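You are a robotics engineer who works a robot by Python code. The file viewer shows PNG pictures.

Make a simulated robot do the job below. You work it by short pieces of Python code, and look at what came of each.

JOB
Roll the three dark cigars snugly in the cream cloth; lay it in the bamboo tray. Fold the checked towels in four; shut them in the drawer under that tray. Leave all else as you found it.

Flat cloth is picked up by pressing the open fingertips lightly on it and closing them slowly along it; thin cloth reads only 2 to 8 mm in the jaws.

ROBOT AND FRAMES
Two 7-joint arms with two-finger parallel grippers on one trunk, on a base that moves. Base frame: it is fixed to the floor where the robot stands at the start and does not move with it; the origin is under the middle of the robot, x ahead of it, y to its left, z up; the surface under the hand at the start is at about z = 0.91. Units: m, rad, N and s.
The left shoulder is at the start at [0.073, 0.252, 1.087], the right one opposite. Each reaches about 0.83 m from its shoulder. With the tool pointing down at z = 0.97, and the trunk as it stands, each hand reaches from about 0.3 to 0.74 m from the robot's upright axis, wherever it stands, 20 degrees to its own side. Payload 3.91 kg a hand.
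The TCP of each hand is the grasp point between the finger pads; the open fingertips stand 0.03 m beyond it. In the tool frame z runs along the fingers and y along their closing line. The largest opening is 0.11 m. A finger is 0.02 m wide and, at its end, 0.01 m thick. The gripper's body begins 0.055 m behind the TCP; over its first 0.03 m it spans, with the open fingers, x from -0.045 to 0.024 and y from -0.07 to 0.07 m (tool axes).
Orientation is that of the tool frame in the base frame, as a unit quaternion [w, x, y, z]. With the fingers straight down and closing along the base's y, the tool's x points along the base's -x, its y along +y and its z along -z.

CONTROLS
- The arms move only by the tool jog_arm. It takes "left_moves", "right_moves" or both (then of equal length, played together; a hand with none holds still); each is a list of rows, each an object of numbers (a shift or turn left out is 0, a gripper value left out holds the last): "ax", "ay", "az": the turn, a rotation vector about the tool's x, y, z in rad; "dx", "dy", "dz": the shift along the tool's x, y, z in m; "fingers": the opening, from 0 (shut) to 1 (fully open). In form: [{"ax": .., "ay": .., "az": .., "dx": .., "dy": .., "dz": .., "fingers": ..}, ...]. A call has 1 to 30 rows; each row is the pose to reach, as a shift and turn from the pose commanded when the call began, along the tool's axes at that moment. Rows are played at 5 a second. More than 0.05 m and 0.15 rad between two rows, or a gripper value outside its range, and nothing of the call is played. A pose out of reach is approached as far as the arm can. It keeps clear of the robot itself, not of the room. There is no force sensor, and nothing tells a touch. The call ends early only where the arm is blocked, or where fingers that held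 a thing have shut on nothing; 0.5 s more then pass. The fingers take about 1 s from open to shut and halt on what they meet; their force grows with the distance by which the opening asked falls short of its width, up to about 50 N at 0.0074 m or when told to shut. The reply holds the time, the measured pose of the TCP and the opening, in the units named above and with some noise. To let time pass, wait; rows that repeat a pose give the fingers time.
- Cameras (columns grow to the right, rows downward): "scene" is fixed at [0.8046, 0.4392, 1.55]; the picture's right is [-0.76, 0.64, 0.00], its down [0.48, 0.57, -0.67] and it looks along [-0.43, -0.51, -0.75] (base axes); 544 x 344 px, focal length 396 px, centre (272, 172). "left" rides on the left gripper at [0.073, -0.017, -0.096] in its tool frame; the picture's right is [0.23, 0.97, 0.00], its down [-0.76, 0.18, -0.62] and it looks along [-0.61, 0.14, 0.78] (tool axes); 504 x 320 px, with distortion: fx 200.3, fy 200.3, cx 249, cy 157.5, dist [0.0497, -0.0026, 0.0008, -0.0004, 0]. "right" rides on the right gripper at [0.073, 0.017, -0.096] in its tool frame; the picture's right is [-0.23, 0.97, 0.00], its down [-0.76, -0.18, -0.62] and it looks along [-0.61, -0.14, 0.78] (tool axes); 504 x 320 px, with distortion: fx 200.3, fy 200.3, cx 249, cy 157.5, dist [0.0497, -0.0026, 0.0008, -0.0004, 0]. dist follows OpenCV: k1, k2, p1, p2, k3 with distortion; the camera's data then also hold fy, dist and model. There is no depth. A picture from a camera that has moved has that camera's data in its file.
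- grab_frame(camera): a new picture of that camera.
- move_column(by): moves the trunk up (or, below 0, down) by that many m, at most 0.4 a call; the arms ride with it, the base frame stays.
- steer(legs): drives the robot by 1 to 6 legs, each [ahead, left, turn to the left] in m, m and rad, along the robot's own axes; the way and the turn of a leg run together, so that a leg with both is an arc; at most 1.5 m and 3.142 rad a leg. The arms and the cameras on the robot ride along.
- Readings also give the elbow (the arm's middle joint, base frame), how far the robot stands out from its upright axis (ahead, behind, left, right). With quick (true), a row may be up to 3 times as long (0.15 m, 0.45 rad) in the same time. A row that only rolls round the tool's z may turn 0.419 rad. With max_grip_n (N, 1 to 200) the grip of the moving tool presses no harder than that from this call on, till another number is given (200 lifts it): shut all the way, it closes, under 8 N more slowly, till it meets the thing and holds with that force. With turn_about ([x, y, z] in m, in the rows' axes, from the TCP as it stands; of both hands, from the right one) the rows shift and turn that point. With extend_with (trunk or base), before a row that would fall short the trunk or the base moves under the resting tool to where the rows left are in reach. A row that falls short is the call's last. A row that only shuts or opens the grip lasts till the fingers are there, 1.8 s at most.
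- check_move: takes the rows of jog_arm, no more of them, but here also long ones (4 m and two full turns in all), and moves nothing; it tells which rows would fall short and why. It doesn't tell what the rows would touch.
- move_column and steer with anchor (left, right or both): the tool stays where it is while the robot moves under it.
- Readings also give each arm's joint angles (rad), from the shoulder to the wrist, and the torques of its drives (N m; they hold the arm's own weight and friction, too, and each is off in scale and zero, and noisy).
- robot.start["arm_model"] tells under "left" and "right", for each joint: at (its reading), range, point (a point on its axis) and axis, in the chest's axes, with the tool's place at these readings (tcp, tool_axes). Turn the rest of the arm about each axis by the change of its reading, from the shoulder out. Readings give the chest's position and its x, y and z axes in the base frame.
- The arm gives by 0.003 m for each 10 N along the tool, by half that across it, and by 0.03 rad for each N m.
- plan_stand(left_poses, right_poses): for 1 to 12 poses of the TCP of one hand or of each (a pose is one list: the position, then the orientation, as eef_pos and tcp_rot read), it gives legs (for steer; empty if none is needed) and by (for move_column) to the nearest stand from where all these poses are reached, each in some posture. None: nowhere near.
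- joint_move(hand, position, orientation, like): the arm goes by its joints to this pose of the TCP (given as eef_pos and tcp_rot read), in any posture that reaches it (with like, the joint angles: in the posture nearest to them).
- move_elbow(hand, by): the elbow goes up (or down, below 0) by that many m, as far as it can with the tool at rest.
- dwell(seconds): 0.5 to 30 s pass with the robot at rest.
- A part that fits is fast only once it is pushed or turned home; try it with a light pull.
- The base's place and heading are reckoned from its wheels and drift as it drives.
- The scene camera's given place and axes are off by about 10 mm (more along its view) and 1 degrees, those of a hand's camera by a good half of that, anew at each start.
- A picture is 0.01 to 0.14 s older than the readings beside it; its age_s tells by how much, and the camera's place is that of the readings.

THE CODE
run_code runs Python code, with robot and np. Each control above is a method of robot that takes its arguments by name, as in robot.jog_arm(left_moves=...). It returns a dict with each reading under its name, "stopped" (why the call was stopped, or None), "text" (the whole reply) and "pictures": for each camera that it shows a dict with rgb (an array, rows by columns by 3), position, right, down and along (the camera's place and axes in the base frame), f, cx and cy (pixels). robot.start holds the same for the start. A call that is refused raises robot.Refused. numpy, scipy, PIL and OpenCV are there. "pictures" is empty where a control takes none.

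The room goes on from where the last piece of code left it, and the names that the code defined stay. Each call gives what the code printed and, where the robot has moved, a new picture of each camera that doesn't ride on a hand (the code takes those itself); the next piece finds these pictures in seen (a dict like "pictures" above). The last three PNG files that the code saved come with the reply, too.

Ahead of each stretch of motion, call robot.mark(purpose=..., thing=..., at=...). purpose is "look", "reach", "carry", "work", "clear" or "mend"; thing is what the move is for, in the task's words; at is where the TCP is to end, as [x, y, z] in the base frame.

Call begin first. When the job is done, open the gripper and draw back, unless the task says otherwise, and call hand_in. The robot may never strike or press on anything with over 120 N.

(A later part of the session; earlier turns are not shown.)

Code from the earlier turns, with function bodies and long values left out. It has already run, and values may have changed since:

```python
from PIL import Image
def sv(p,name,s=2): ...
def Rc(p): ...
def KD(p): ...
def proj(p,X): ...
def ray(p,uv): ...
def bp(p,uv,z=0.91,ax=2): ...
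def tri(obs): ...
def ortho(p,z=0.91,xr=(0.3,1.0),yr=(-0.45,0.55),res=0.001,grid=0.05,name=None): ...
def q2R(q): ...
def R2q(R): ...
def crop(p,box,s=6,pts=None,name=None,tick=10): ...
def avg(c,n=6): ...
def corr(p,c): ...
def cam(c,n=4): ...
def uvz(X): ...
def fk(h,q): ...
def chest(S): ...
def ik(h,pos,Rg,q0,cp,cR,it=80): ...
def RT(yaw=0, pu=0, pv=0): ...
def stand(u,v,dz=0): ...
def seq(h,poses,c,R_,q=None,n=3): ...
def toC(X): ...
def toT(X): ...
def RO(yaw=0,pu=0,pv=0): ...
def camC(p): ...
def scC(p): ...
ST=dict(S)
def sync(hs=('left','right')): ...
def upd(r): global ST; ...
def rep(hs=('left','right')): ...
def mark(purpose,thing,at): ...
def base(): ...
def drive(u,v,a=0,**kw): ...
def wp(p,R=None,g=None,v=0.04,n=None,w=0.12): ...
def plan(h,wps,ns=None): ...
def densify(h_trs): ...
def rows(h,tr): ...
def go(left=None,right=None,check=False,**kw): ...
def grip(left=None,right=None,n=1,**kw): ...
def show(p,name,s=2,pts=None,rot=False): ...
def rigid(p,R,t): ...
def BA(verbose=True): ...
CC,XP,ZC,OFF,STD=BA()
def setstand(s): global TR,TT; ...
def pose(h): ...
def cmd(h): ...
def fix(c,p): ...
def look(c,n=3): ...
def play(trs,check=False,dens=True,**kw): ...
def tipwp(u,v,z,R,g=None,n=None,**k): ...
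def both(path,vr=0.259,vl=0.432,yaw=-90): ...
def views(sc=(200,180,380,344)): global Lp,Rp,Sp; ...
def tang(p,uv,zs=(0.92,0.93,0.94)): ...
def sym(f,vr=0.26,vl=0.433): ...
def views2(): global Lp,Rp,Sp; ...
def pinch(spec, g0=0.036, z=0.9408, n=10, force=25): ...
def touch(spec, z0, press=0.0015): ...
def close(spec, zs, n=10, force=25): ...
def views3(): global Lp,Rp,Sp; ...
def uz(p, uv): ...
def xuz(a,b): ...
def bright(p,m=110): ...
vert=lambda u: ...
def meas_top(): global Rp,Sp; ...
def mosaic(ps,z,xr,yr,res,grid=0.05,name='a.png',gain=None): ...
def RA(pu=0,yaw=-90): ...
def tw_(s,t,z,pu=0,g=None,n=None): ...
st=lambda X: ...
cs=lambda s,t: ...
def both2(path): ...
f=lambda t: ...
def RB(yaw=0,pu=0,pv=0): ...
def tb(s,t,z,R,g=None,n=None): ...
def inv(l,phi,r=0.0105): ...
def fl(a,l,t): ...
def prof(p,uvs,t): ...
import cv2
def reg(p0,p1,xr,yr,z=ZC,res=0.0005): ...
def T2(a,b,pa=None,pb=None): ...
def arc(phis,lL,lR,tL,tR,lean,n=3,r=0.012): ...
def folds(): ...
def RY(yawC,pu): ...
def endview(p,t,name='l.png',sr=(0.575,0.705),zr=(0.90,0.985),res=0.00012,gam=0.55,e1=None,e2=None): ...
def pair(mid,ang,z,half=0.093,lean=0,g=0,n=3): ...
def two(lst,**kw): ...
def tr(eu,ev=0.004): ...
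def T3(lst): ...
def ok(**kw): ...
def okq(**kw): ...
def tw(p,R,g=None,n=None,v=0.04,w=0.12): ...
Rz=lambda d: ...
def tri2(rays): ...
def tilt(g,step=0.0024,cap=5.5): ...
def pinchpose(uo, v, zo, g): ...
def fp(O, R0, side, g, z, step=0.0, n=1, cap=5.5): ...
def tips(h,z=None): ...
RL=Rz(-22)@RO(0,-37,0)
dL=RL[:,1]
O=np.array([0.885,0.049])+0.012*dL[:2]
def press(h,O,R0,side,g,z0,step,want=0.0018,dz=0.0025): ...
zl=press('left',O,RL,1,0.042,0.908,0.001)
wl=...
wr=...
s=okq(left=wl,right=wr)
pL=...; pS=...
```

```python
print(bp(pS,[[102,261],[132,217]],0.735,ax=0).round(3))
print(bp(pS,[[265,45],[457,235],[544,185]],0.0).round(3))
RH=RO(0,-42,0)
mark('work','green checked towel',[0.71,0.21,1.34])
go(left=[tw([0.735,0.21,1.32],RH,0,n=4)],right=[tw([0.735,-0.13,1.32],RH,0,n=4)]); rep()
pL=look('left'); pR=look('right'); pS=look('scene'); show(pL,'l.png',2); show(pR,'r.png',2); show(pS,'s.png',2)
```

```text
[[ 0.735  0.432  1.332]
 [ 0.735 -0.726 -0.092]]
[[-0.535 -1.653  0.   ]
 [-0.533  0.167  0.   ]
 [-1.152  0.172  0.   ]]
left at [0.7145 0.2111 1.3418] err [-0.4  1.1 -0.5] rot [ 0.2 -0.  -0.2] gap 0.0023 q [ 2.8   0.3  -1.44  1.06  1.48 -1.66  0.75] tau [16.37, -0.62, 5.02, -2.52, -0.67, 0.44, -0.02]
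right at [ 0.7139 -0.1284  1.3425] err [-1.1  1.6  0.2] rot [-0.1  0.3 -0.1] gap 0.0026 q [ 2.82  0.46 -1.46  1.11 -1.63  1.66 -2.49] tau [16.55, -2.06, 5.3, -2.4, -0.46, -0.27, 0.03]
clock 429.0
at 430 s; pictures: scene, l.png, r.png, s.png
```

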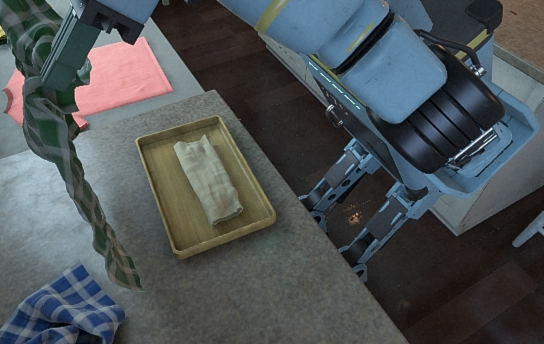

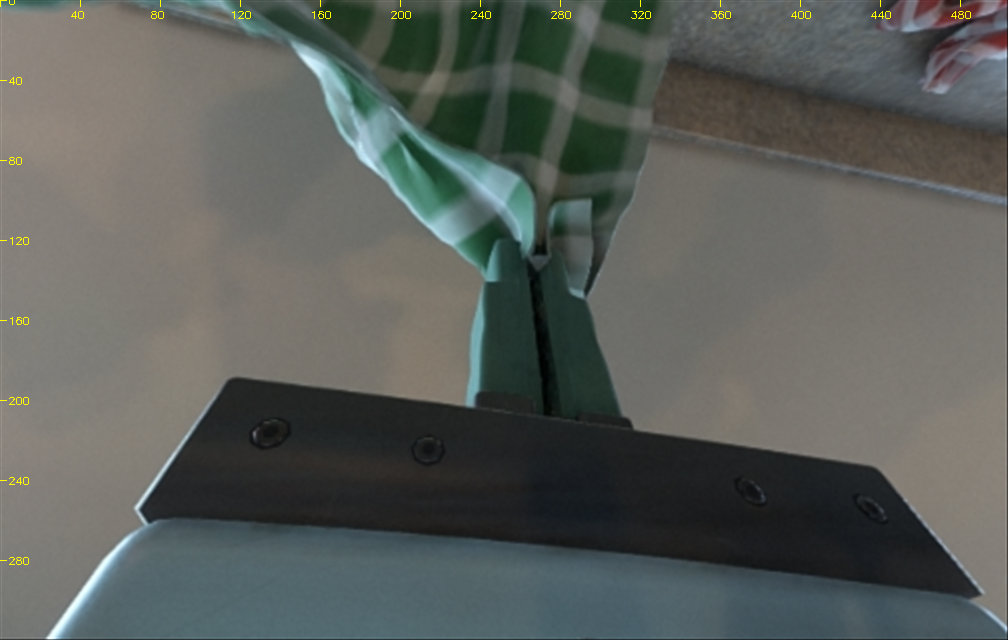

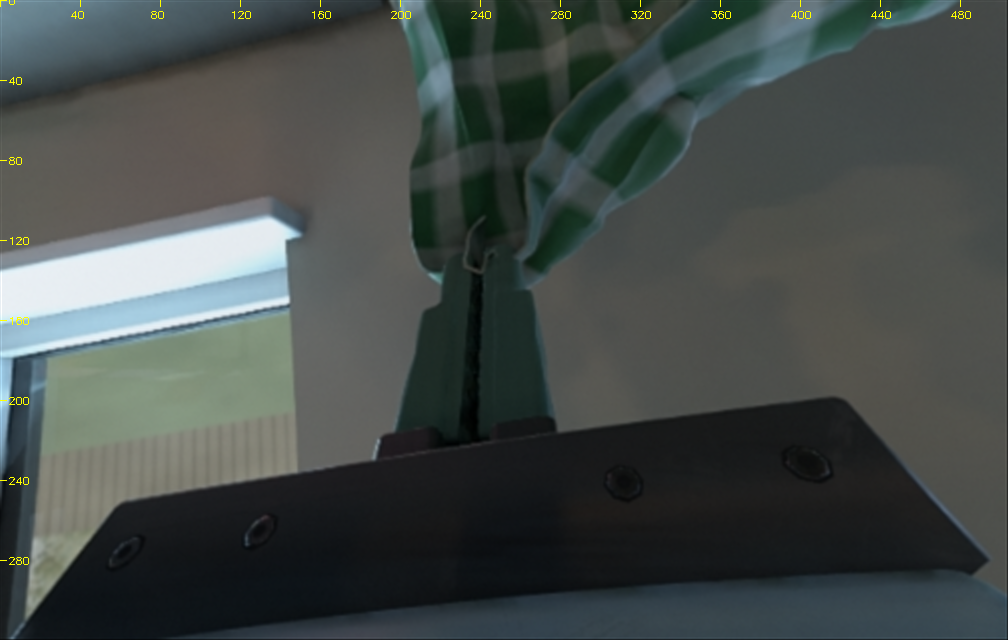

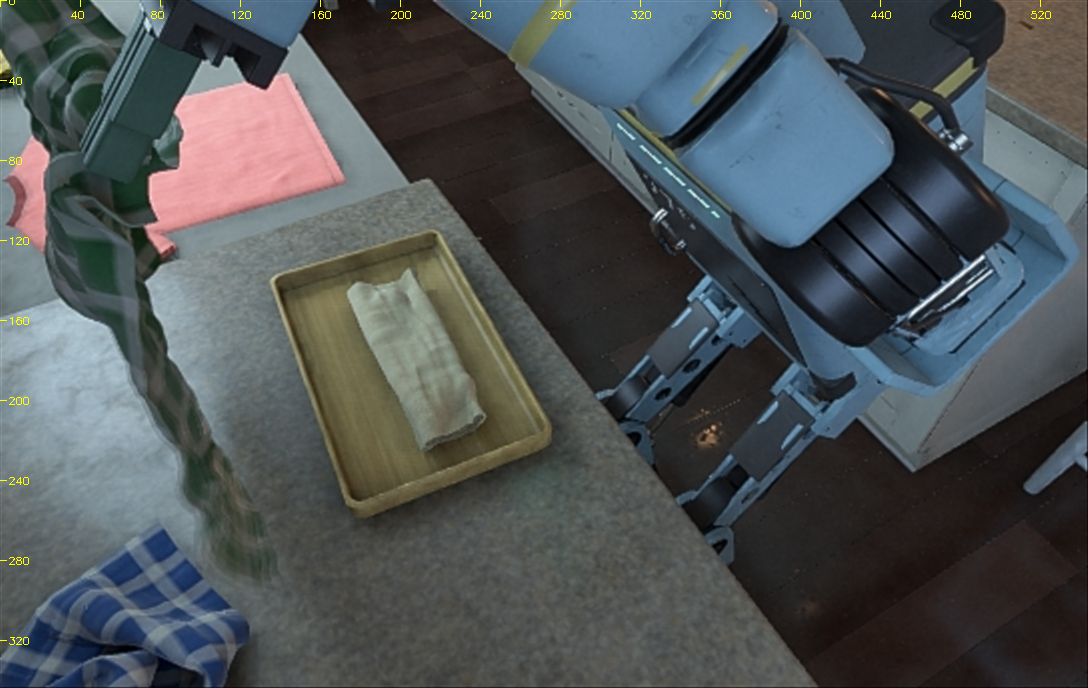

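```python
mark('work','green checked towel',[0.70,0.25,1.34])
go(left=[tw([0.72,0.252,1.32],RH,0,n=4)],right=[tw([0.72,-0.128,1.32],RH,0,n=4)]); rep()
pL=look('left'); pR=look('right'); pS=look('scene')
def vplane(p,u,vr,zr,res=0.001,grid=0.05):
    vs=np.arange(vr[1],vr[0],-res); zs_=np.arange(zr[1],zr[0],-res); ZZ,VV=np.meshgrid(zs_,vs,indexing='ij')
    uv=proj(p,np.c_[np.full(ZZ.size,u),VV.ravel(),ZZ.ravel()])
    im=np.ascontiguousarray(cv2.remap(np.asarray(p['rgb']).astype(np.uint8),uv[:,0].reshape(ZZ.shape).astype(np.float32),uv[:,1].reshape(ZZ.shape).astype(np.float32),cv2.INTER_CUBIC))
    ov=im.copy()
    for z in np.arange(np.ceil(zr[0]/grid)*grid,zr[1],grid):
        r=int(round((zr[1]-z)/res)); cv2.line(ov,(0,r),(im.shape[1],r),(255,255,0),1)
        for I in(im,ov): cv2.putText(I,'%.2f'%z,(2,r-2),0,0.4,(255,60,60),1)
    for v in np.arange(np.ceil(vr[0]/grid)*grid,vr[1],grid):
        c=int(round((vr[1]-v)/res)); cv2.line(ov,(c,0),(c,im.shape[0]),(255,255,0),1)
        for I in(im,ov): cv2.putText(I,'%.2f'%v,(c+2,12),0,0.4,(255,60,60),1)
    return cv2.addWeighted(im,0.75,ov,0.25,0)
Image.fromarray(np.concatenate([vplane(pL,0.72,(0.03,0.35),(1.15,1.4),0.0006),vplane(pR,0.72,(-0.22,0.10),(1.15,1.4),0.0006)],1)).save('a.png')
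show(pL,'l.png',2); show(pR,'r.png',2)
```

```text
left at [0.6999 0.2529 1.3419] err [-0.   0.9 -0.4] rot [ 0.2 -0.  -0.2] gap 0.0023 q [ 2.8   0.42 -1.42  1.18  1.49 -1.69  0.74] tau [16.51, -1.71, 5.29, -2.44, -0.65, 0.52, 0.05]
right at [ 0.6994 -0.1266  1.3427] err [-0.6  1.4  0.4] rot [-0.1  0.3 -0.1] gap 0.0026 q [ 2.83  0.48 -1.46  1.18 -1.62  1.68 -2.44] tau [15.97, -1.43, 5.21, -2.15, -0.44, -0.29, -0.01]
clock 431.9
at 434 s; pictures: scene, a.png, l.png, r.png
```

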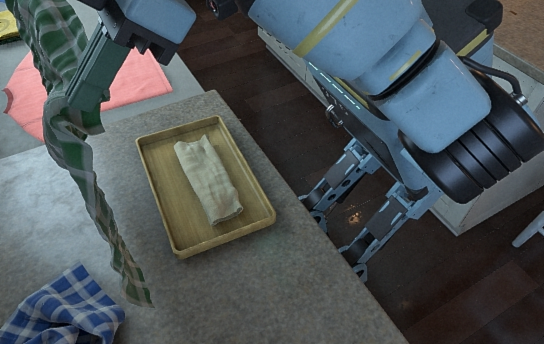

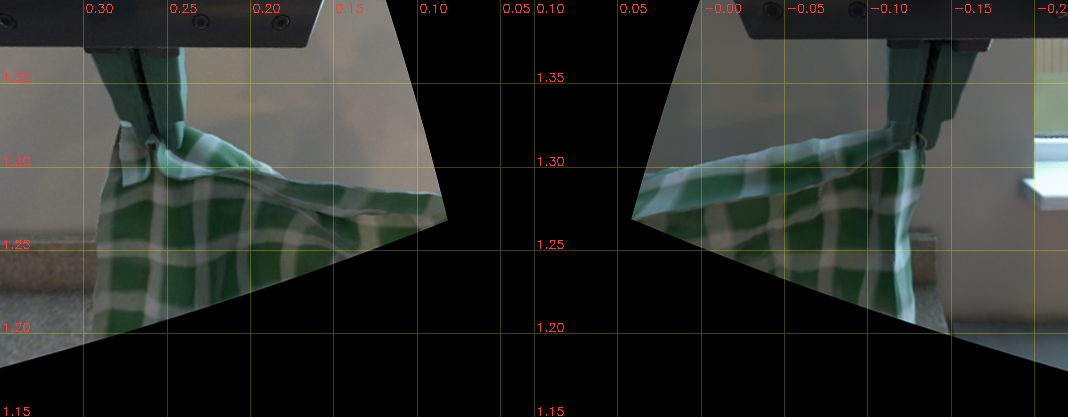

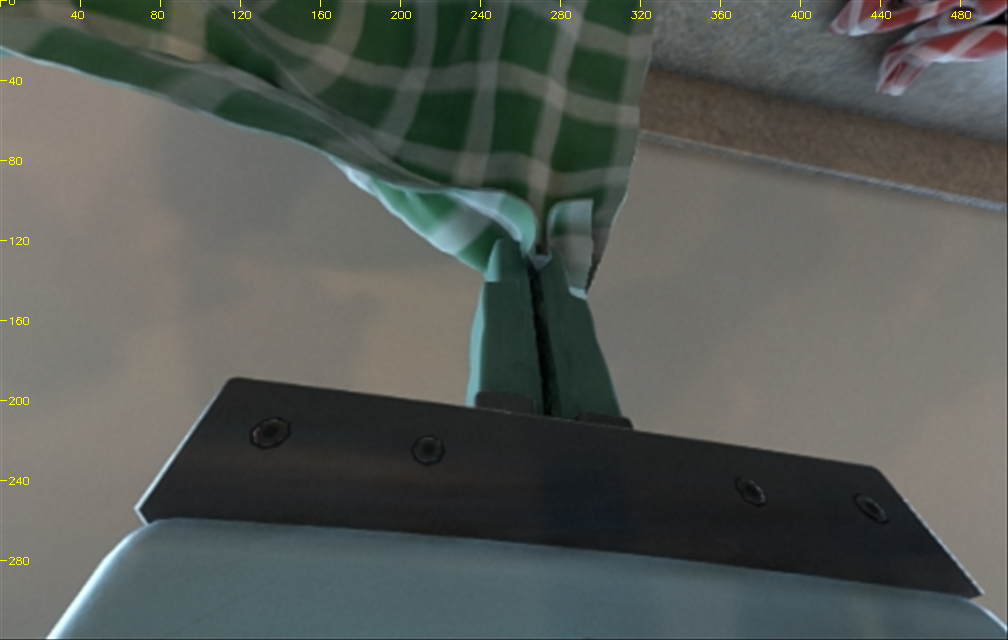

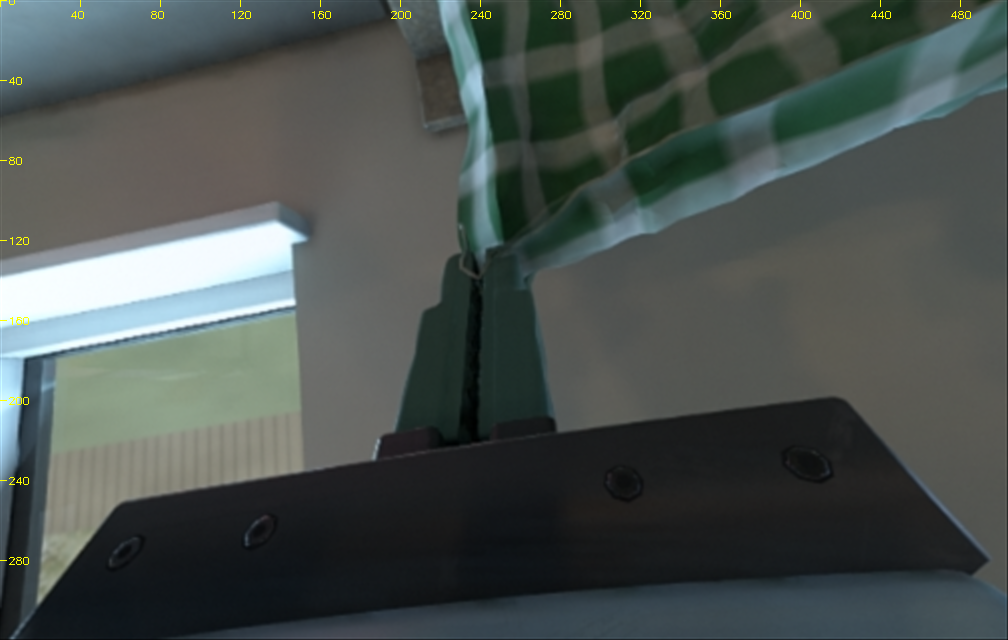

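```python
print(bp(pS,[[152,307]],0.30,ax=1).round(3), bp(pS,[[152,307]],0.28,ax=1).round(3))
print('footprint',bp(pS,[[0,343],[272,343],[400,343],[0,200]],0.912).round(2))
print(OFF)
```

```text
[[0.737 0.3   0.983]] [[0.739 0.28  0.943]]
footprint [[ 0.96  0.21  0.91]
 [ 0.6   0.41  0.91]
 [ 0.42  0.51  0.91]
 [ 0.93 -0.09  0.91]]
{'left': array([-0.0003, -0.0027,  0.0025]), 'right': array([ 0.0004,  0.0026, -0.0026])}
at 434 s; pictures: none, as the robot has not moved
```

```python
mark('carry','green checked towel',[0.60,0.52,1.34])
drive(0.0,0.535,0.0); rep()
pS=look('scene'); show(pS,'s.png',2)
```

```text
base [-0.001   0.5291 -0.0037]
left at [0.5978 0.7005 1.3419] err [0. 0. 0.] rot [0. 0. 0.] gap 0.0023 q [ 2.8   0.42 -1.42  1.18  1.49 -1.69  0.74] tau [16.09, -1.16, 5.62, -2.04, -0.57, 0.59, 0.01]
right at [0.5945 0.3207 1.3428] err [0. 0. 0.] rot [0. 0. 0.] gap 0.0026 q [ 2.83  0.48 -1.46  1.18 -1.62  1.68 -2.44] tau [16.11, -1.55, 4.84, -2.44, -0.54, -0.28, 0.02]
clock 438.5
at 439 s; pictures: scene, s.png
```

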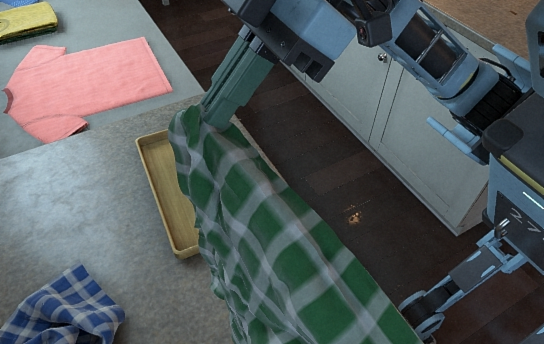

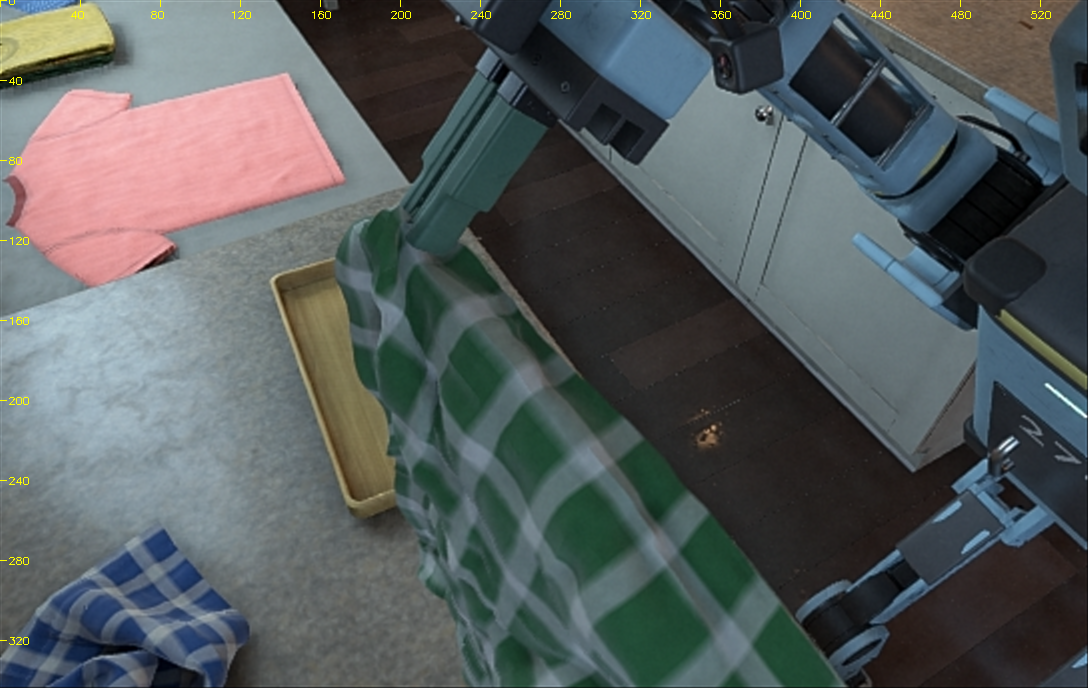

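```python
def both(u,z,lean,vc,sep,n,g=0):
    R=RO(0,lean,0); return tw([u,vc+sep/2,z],R,g,n=n),tw([u,vc-sep/2,z],R,g,n=n)
VC=0.52; SEP=0.386
pth=[both(0.50,1.315,-35,VC,SEP,4),both(0.395,1.27,-22,VC,SEP,4),both(0.385,1.16,-10,VC,SEP,4),both(0.395,1.07,-2,VC,SEP,4),both(0.48,1.03,-4,VC,SEP,4),both(0.62,1.00,-14,VC,SEP,6)]
print(okq(left=[a for a,b in pth],right=[b for a,b in pth]))
pth2=pth+[both(0.78,1.0,-35,VC,SEP,6)]
print(okq(left=[a for a,b in pth2],right=[b for a,b in pth2]))
```

```text
left hand would fall short: row 5, 6, 7, 8, 9, 10, 11, 12, 13, 14 (row 5: the arm would meet the robot's body; short by 0.013 m and 0.017 rad; another posture of the arm reaches the last pose; with extend_with the robot looks for a place from which the rows ar
left hand would fall short: row 5, 6, 7, 8, 9, 10, 11, 12, 13 (row 5: the arm would meet the robot's body; short by 0.013 m and 0.017 rad; another posture of the arm reaches the last pose; with extend_with the robot looks for a place from which the rows are in
at 439 s; pictures: scene
```

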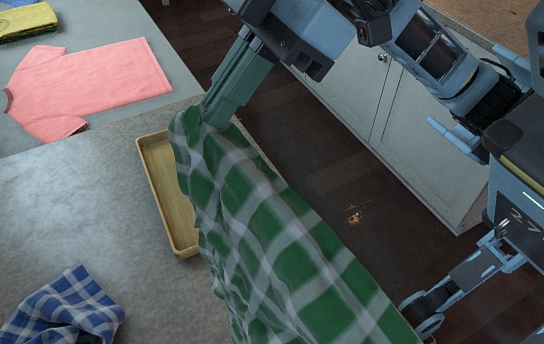

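```python
def chk(pth): return okq(left=[a for a,b in pth],right=[b for a,b in pth])
for u,z,ln in [(0.39,1.27,-10),(0.39,1.27,0),(0.39,1.27,10),(0.39,1.22,10),(0.43,1.27,-15),(0.46,1.27,-20),(0.46,1.27,-10)]:
    pth=[both((0.617+u)/2,(1.32+z)/2+0.01,(-42+ln)/2,VC,SEP,4),both(u,z,ln,VC,SEP,4),both(u,1.16,ln+5,VC,SEP,3),both(u,1.07,ln+5,VC,SEP,3)]
    print(u,z,ln,chk(pth)[:140])
```

```text
0.39 1.27 -10 left hand would fall short: row 6, 7, 8, 9, 10, 11, 12, 13, 14 (row 6: the arm would meet the robot's body; short by 0.029 m and 0.052 rad; 
0.39 1.27 0 left hand would fall short: row 6, 7, 8, 9, 10, 11, 12, 13, 14 (row 6: joint 1, 6 at its end (1 is at the shoulder); short by 0.035 m and 0.
0.39 1.27 10 left hand would fall short: row 5, 6, 7, 8, 9, 10 (row 5: joint 1, 6 at its end (1 is at the shoulder); short by 0.024 m and 0.087 rad; anot
0.39 1.22 10 left hand would fall short: row 7, 8 (row 7: joint 1, 6 at its end (1 is at the shoulder); short by 0.03 m and 0.122 rad; another posture of
0.43 1.27 -15 left hand would fall short: row 6, 7, 8, 9 (row 6: the arm would meet the robot's body; short by 0.004 m and 0.0 rad; another posture of the
0.46 1.27 -20 OK
0.46 1.27 -10 OK
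at 439 s; pictures: scene
```

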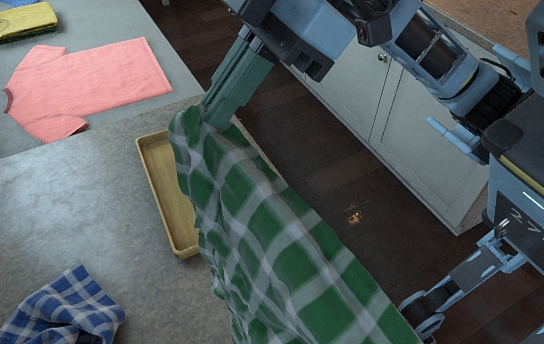

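```python
pth=[both(0.54,1.315,-32,VC,SEP,3),both(0.462,1.285,-20,VC,SEP,5),both(0.475,1.255,-18,VC,SEP,3),both(0.545,1.215,-20,VC,SEP,4),both(0.62,1.165,-24,VC,SEP,4),both(0.69,1.115,-28,VC,SEP,4),both(0.755,1.06,-33,VC,SEP,4)]
s=chk(pth); print(s)
if s=='OK':
    mark('work','green checked towel',[0.74,0.52,1.085])
    go(left=[a for a,b in pth],right=[b for a,b in pth]); rep()
    pL=look('left'); pR=look('right'); pS=look('scene'); show(pL,'l.png',2); show(pR,'r.png',2); show(pS,'s.png',2)
```

```text
left hand would fall short: row 7, 8 (row 7: the arm would meet the robot's body; short by 0.003 m and 0.017 rad; another posture of the arm reaches the last pose; with extend_with the robot looks for a place from which the rows are in reach)
at 439 s; pictures: scene
```

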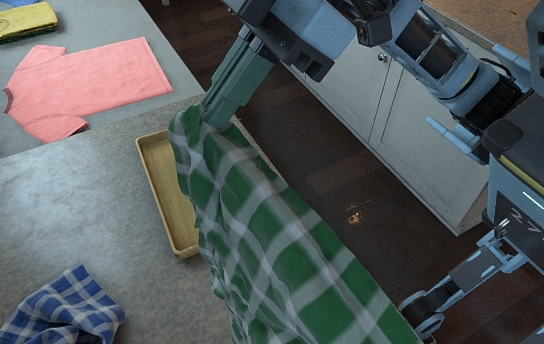

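```python
pth=[both(0.545,1.312,-28,VC,SEP,3),both(0.468,1.28,-14,VC,SEP,5),both(0.48,1.252,-14,VC,SEP,3),both(0.545,1.215,-18,VC,SEP,4),both(0.62,1.165,-23,VC,SEP,4),both(0.69,1.115,-28,VC,SEP,4),both(0.755,1.06,-33,VC,SEP,4)]
s=chk(pth); print(s)
if s=='OK':
    mark('work','green checked towel',[0.74,0.52,1.085])
    go(left=[a for a,b in pth],right=[b for a,b in pth]); rep()
    pL=look('left'); pR=look('right'); pS=look('scene'); show(pL,'l.png',2); show(pR,'r.png',2); show(pS,'s.png',2)
```

```text
OK
left at [0.7382 0.7131 1.0846] err [-0.5  0.1 -0.6] rot [ 0.2 -0.1 -0.3] gap 0.0023 q [ 2.43  0.38 -1.69  1.03  1.47 -1.27  0.68] tau [20.93, -1.48, 7.1, -1.97, -0.45, 0.55, -0.05]
right at [0.7392 0.3265 1.0848] err [ 0.5 -0.5 -0.3] rot [ 0.1 -0.1 -0.2] gap 0.0026 q [ 2.44  0.4  -1.69  1.02 -1.66  1.27 -2.5 ] tau [22.0, -0.61, 6.48, -0.96, -0.44, -0.32, 0.03]
clock 444.8
at 445 s; pictures: scene, l.png, r.png, s.png
```

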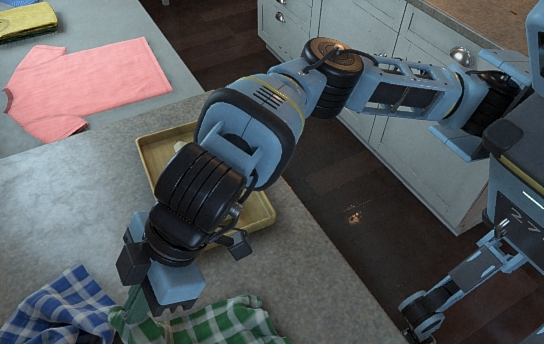

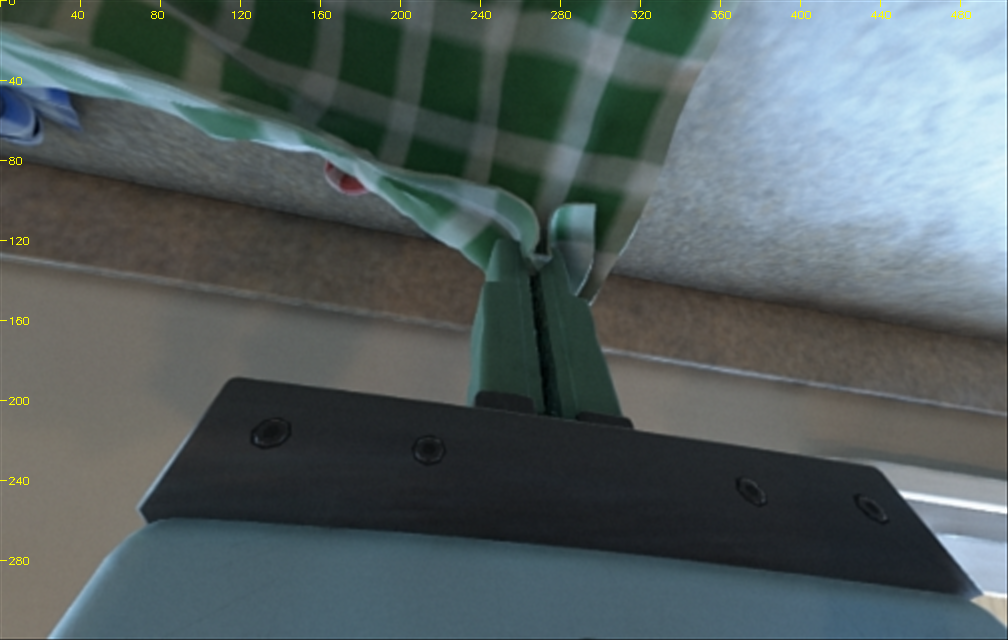

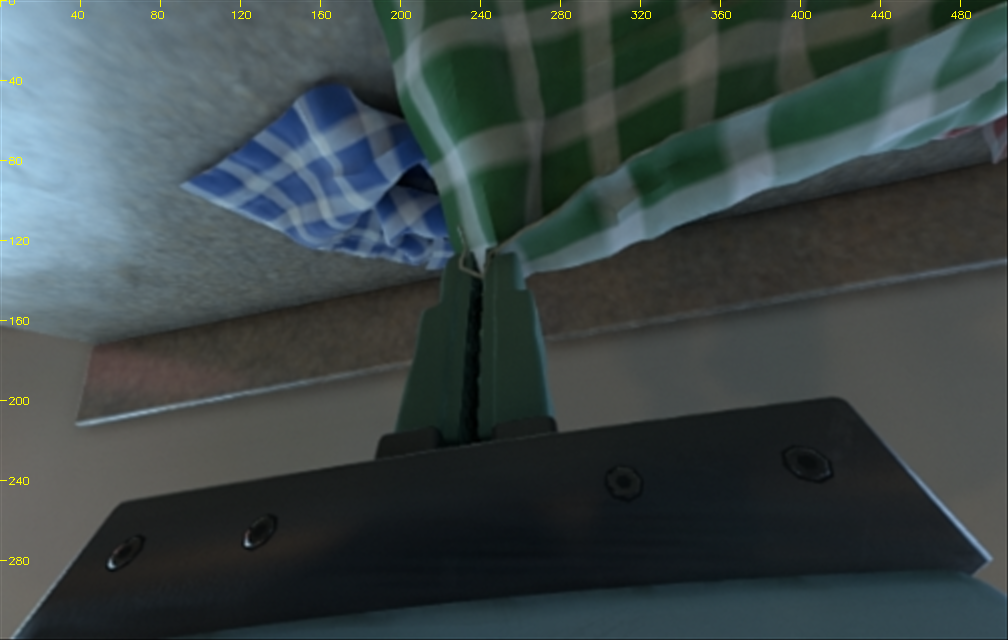

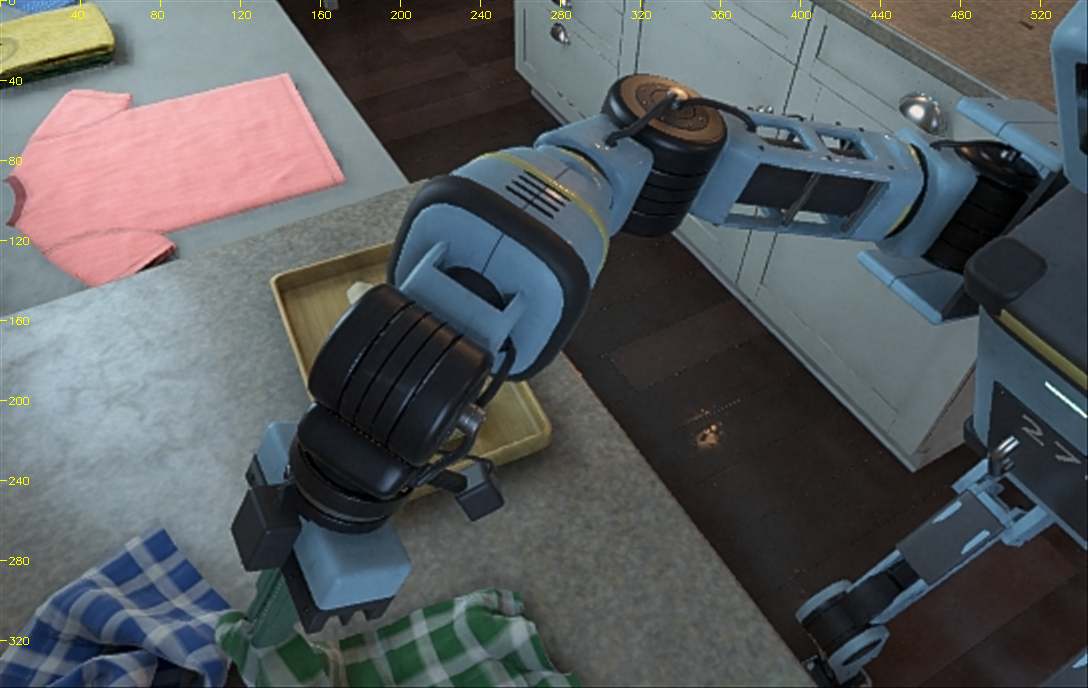

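```python
pS=look('scene',5); crop(pS,(140,270,330,344),6,name='a.png'); ortho(pS,0.915,(0.40,0.85),(0.2,0.55),0.0005,0.05,'b.png');
print(bp(pS,[[260,297],[290,340],[240,296]],0.915).round(3))
```

```text
[[0.579 0.337 0.915]
 [0.572 0.421 0.915]
 [0.608 0.319 0.915]]
at 445 s; pictures: a.png, b.png
```

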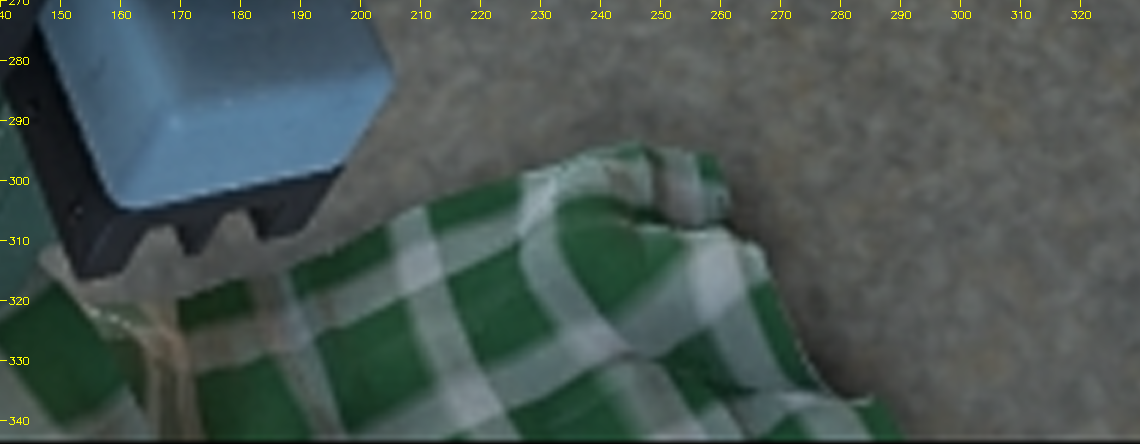

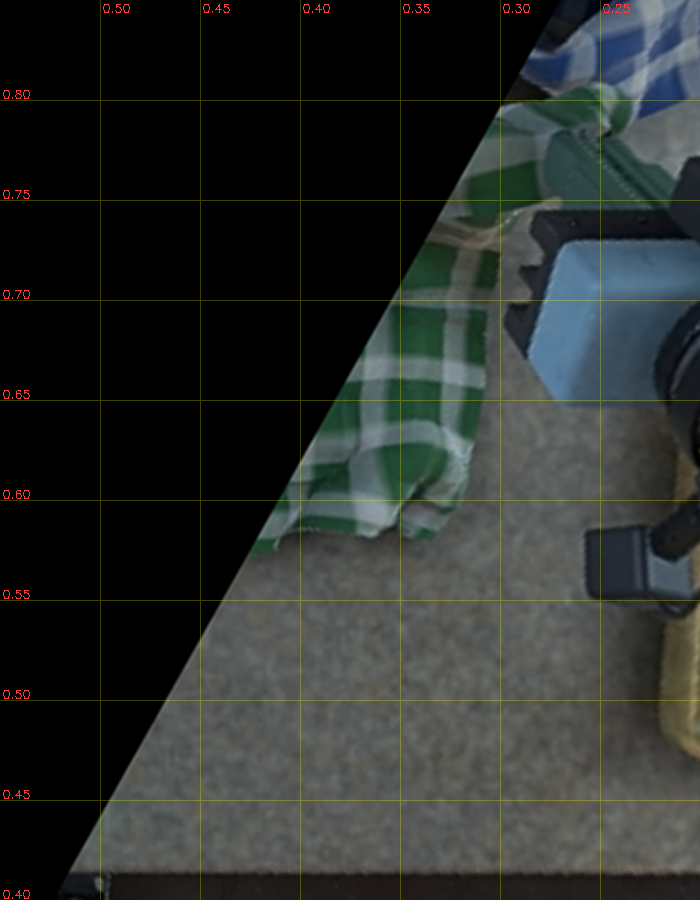

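```python
pth=[both(0.765,1.16,-36,VC,SEP,4),both(0.765,1.275,-42,VC,SEP,5),both(0.745,1.225,-38,VC,SEP,4),both(0.685,1.16,-30,VC,SEP,4),both(0.61,1.08,-20,VC,SEP,4),both(0.53,0.995,-10,VC,SEP,4),both(0.475,0.945,-5,VC,SEP,3),both(0.448,0.928,-4,VC,SEP,3)]
s=chk(pth); print(s)
if s=='OK':
    mark('work','green checked towel',[0.446,0.52,0.958])
    go(left=[a for a,b in pth],right=[b for a,b in pth]); rep()
    pL=look('left'); pR=look('right'); pS=look('scene'); show(pL,'l.png',2); show(pR,'r.png',2); mosaic([pL,pR,pS],0.915,(0.38,0.85),(0.2,0.85),0.0012,0.05,'a.png')
```

```text
left hand would fall short: row 8, 9, 10 (row 8: the arm is stretched; short by 0.022 m and 0.017 rad; another posture of the arm reaches the last pose; with extend_with the robot looks for a place from which the rows are in reach)
right hand would fall short:
at 445 s; pictures: scene
```

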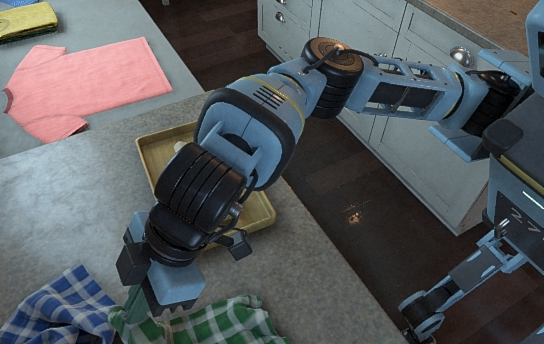

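```python
pth=[both(0.765,1.16,-45,VC,SEP,4),both(0.765,1.275,-58,VC,SEP,5),both(0.745,1.225,-48,VC,SEP,4),both(0.685,1.16,-35,VC,SEP,4),both(0.61,1.08,-22,VC,SEP,4),both(0.53,0.995,-10,VC,SEP,4),both(0.475,0.945,-5,VC,SEP,3),both(0.448,0.928,-4,VC,SEP,3)]
s=chk(pth); print(s)
if s=='OK':
    mark('work','green checked towel',[0.446,0.52,0.958])
    go(left=[a for a,b in pth],right=[b for a,b in pth]); rep()
    pL=look('left'); pR=look('right'); pS=look('scene'); show(pL,'l.png',2); show(pR,'r.png',2); mosaic([pL,pR,pS],0.915,(0.38,0.85),(0.2,0.85),0.0012,0.05,'a.png')
```

```text
OK
left at [0.4453 0.7125 0.9584] err [-0.6 -0.5  0.4] rot [-0.1 -0.  -0.1] gap 0.0023 q [ 2.43  0.81 -1.76  2.1   1.72 -1.48  1.27] tau [14.33, -1.8, 7.54, -1.08, -0.07, 0.04, 0.0]
right at [0.4467 0.328  0.9577] err [ 0.8  1.  -0.2] rot [-0.1 -0.2 -0. ] gap 0.0026 q [ 2.45  0.84 -1.78  2.1  -1.42  1.48 -1.91] tau [14.09, -2.31, 7.45, -1.27, 0.01, 0.22, 0.03]
clock 453.1
at 453 s; pictures: scene, l.png, r.png, a.png
```

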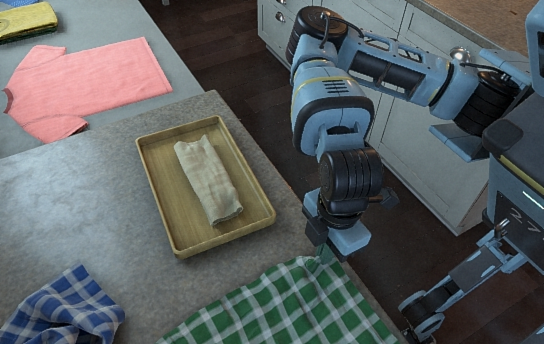

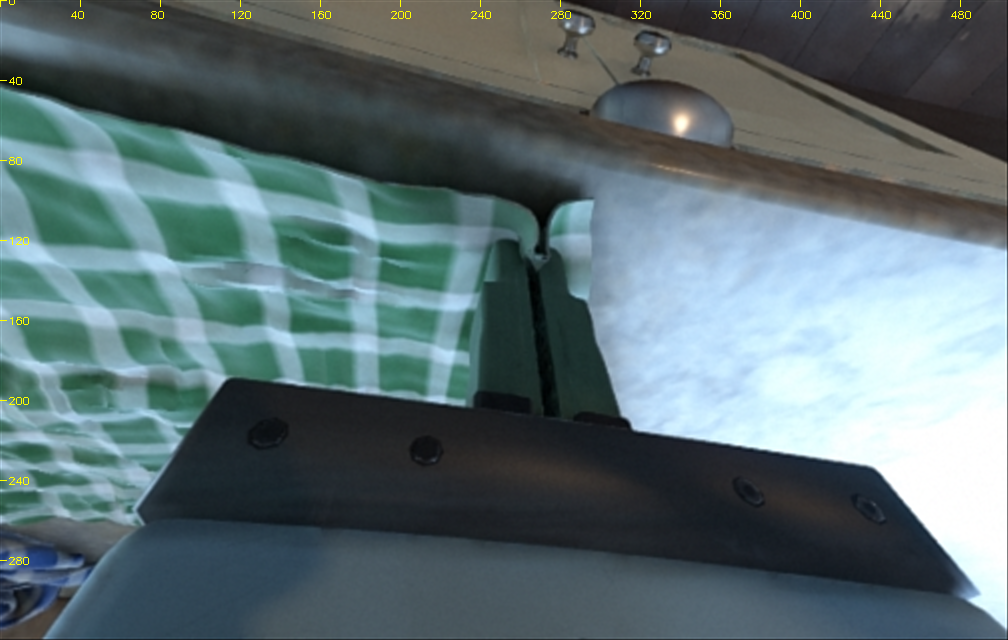

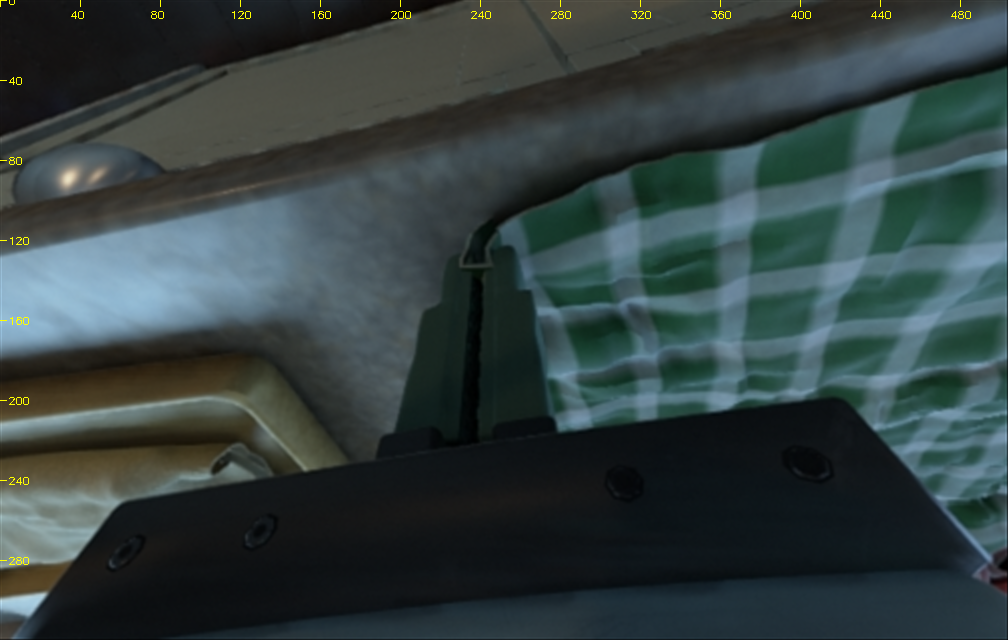

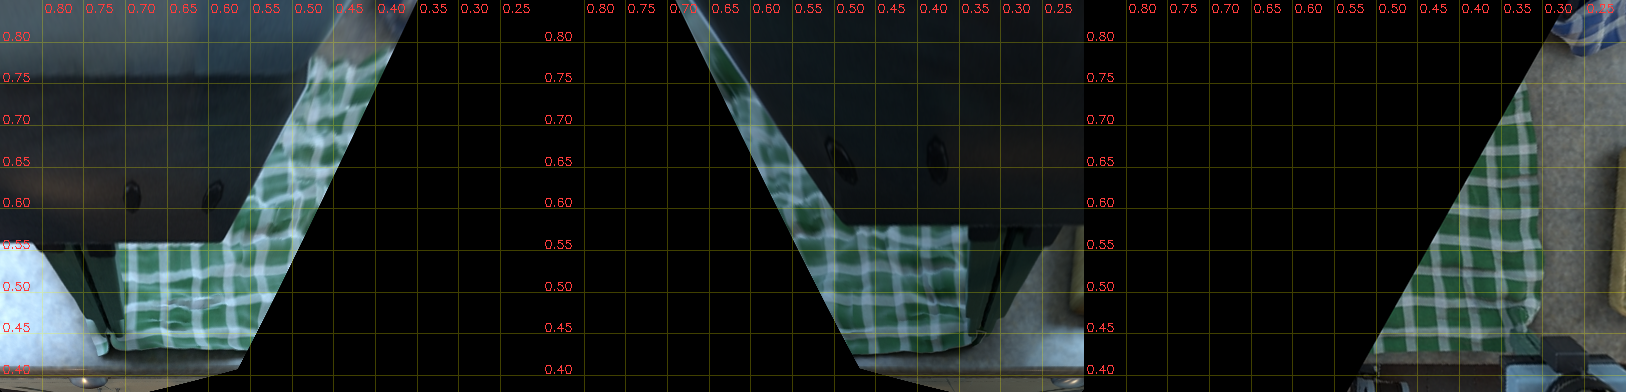

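```python
pS=look('scene',5); crop(pS,(280,220,380,300),9,name='a.png'); o1=crop(pR,(200,90,300,170),7); o2=crop(pL,(220,80,320,160),7); Image.fromarray(np.concatenate([o1,o2],1)).save('b.png')
```

```text
at 453 s; pictures: a.png, b.png
```

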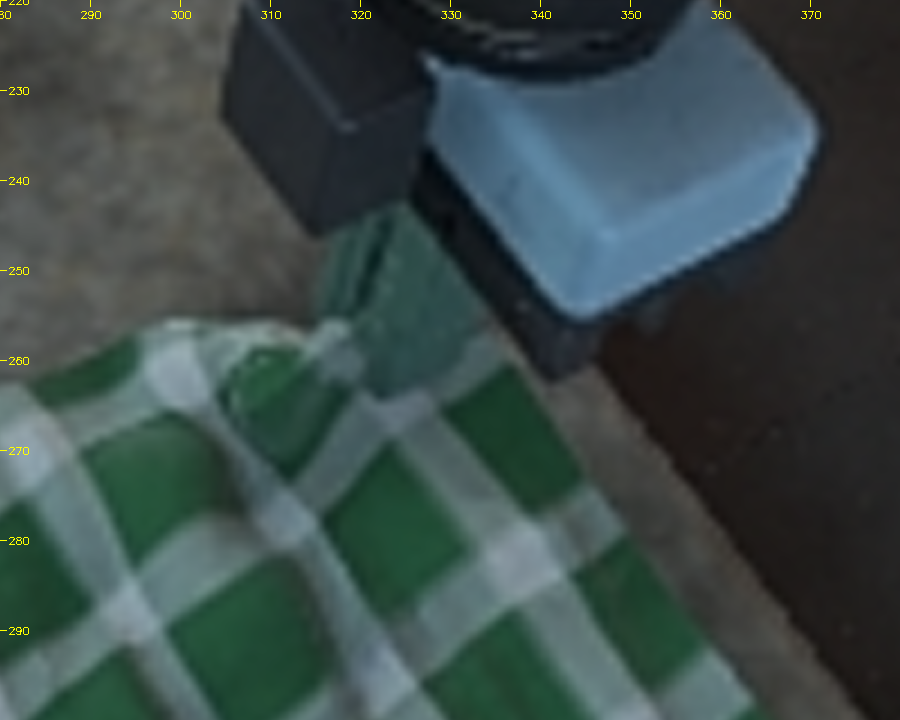

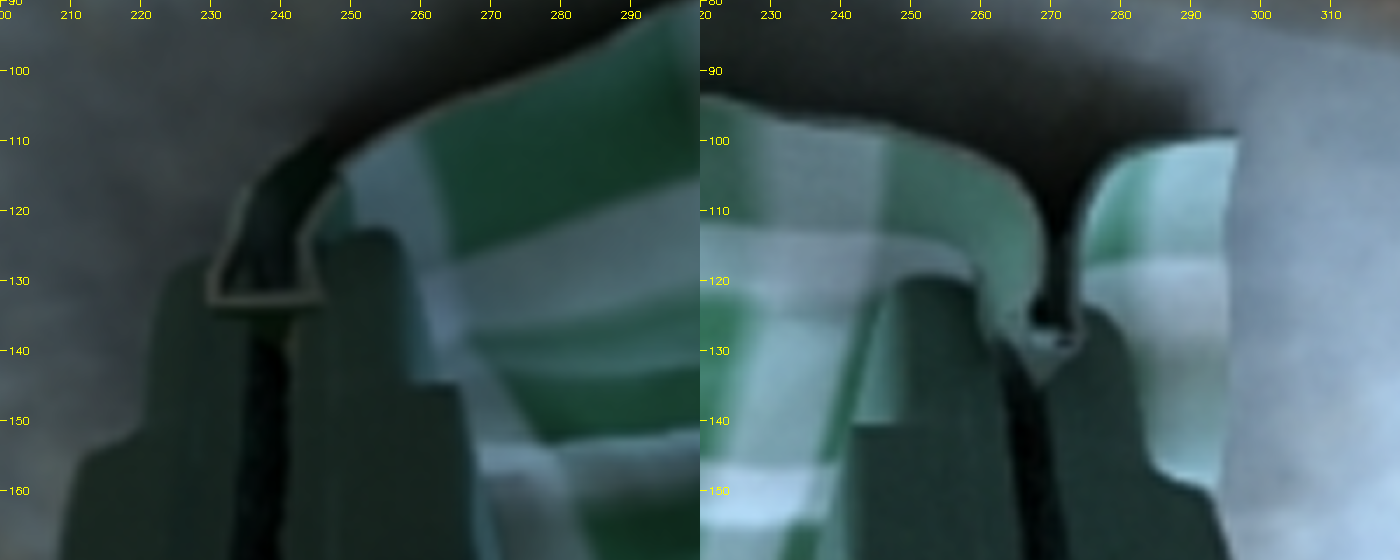

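```python
R4=RO(0,-4,0)
mark('clear','green checked towel',[0.446,0.52,0.95])
wl=[fp((0.448,0.713),R4,1,0.0,0.9125,n=2)]+[fp((0.448,0.713+g*0.8),R4,1,g,0.9125,0.0005) for g in (0.006,0.013,0.02,0.027,0.034)]
wr=[fp((0.448,0.327),R4,-1,0.0,0.925,n=2)]+[fp((0.448,0.327-g*0.7),R4,-1,g,0.925,0.0005) for g in (0.006,0.013,0.02,0.027,0.034)]
go(left=wl,right=wr); rep()
pL=look('left'); pR=look('right'); pS=look('scene')
o1=crop(pR,(180,80,310,170),5); o2=crop(pL,(200,80,330,170),5); Image.fromarray(np.concatenate([o1,o2],1)).save('b.png'); crop(pS,(280,220,380,300),9,name='a.png');
```

```text
left at [0.4455 0.7235 0.943 ] err [-0.4 -0.1 -0.5] rot [0.1 0.1 0.1] gap 0.0336 q [ 2.39  0.84 -1.78  2.12  1.68 -1.46  1.25] tau [14.85, -2.19, 7.83, -1.03, 0.0, 0.09, -0.02]
right at [0.4474 0.3203 0.9558] err [ 1.5  0.4 -0.1] rot [ 0.2 -0.1 -0.1] gap 0.0342 q [ 2.45  0.87 -1.79  2.1  -1.42  1.46 -1.94] tau [14.06, -1.42, 7.39, -1.97, -0.01, 0.31, -0.04]
clock 454.9
at 455 s; pictures: scene, b.png, a.png
```

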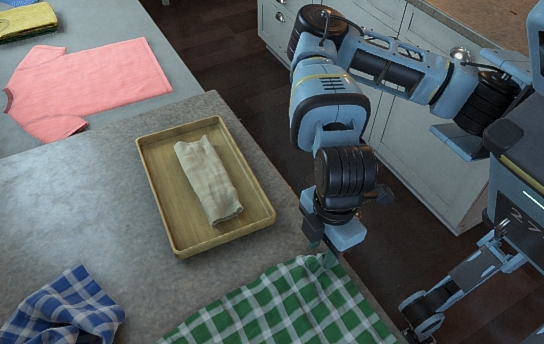

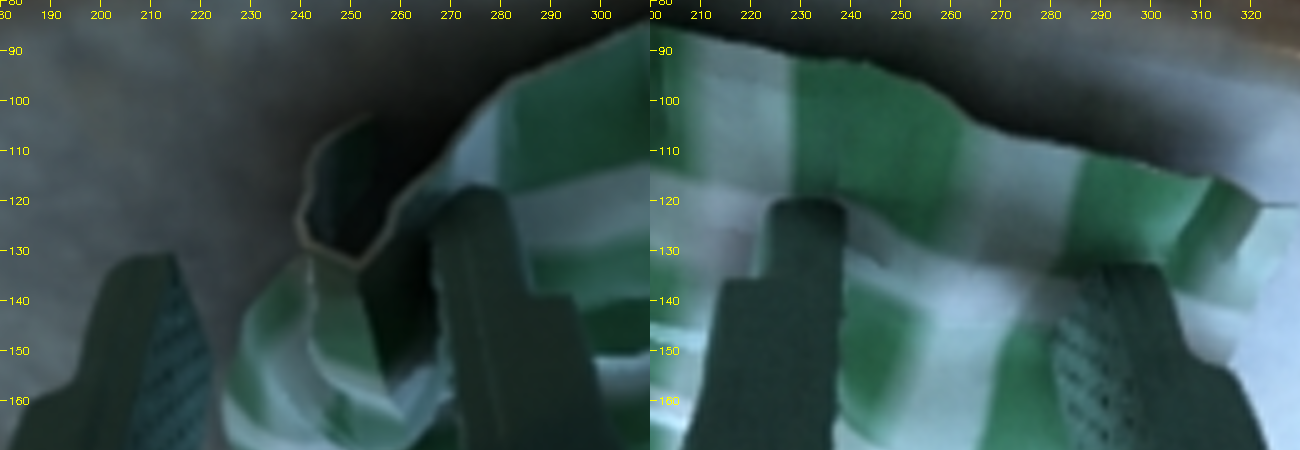

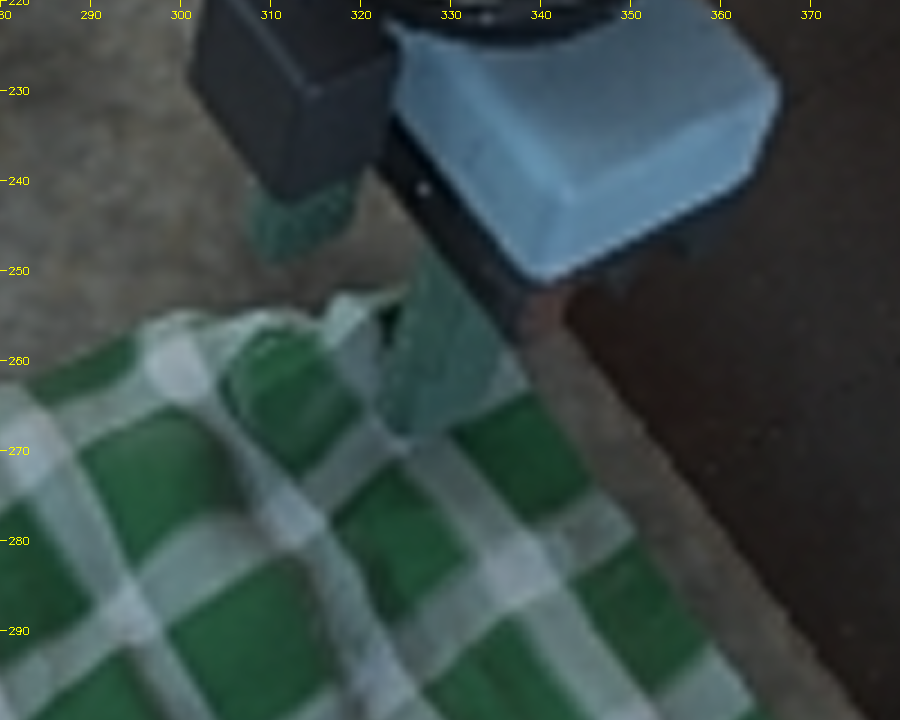

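```python
print(tri([(pR,[254,103]),(pR,[254,103])])[0] if 0 else bp(pR,[[254,103],[243,111],[282,96]],0.9135).round(4), bp(pR,[[240,126],[251,133]],0.935).round(4))
for t in (30,40,50):
    Rt=RO(0,-4,t)
    w=[tw([0.448,0.332,0.925],R4,0,n=3),tw([0.448,0.328,0.947],Rt,0,n=6),tw([0.448,0.345,0.924],Rt,0,n=3),tw([0.448,0.345,0.915],R4,0,n=6)]
    print(t,okq(right=w))
```

```text
[[0.4319 0.3333 0.9135]
 [0.4359 0.3245 0.9135]
 [0.4315 0.3526 0.9135]] [[0.4337 0.3227 0.935 ]
 [0.4406 0.3282 0.935 ]]
30 OK
40 OK
50 OK
at 455 s; pictures: scene
```

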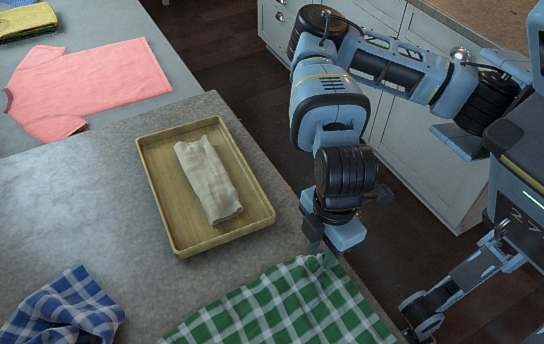

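```python
mark('mend','green checked towel',[0.446,0.345,0.945])
Rt=RO(0,-4,42)
try: go(right=[tw([0.448,0.328,0.923],R4,0.0,n=5),tw([0.448,0.328,0.923],R4,0.0,n=1)],max_grip_n=25)
except RuntimeError as e: print(e)
print(ST['right_finger_gap'])
go(right=[tw([0.448,0.325,0.944],RO(0,-4,20),0,n=3),tw([0.448,0.322,0.944],Rt,0,n=3),tw([0.448,0.334,0.922],Rt,0,n=3)]); rep(['right'])
pR=look('right'); crop(pR,(180,70,310,170),7,name='b.png');
```

```text
0.0023
right at [0.4475 0.3549 0.9443] err [1.1 0.8 0.1] rot [-0.   0.  -0.1] gap 0.0026 q [ 2.54  0.3  -2.06  1.91 -1.4   1.84 -1.66] tau [15.95, 0.73, 5.77, -2.05, -0.15, 0.74, 0.01]
clock 459.0
at 459 s; pictures: scene, b.png
```

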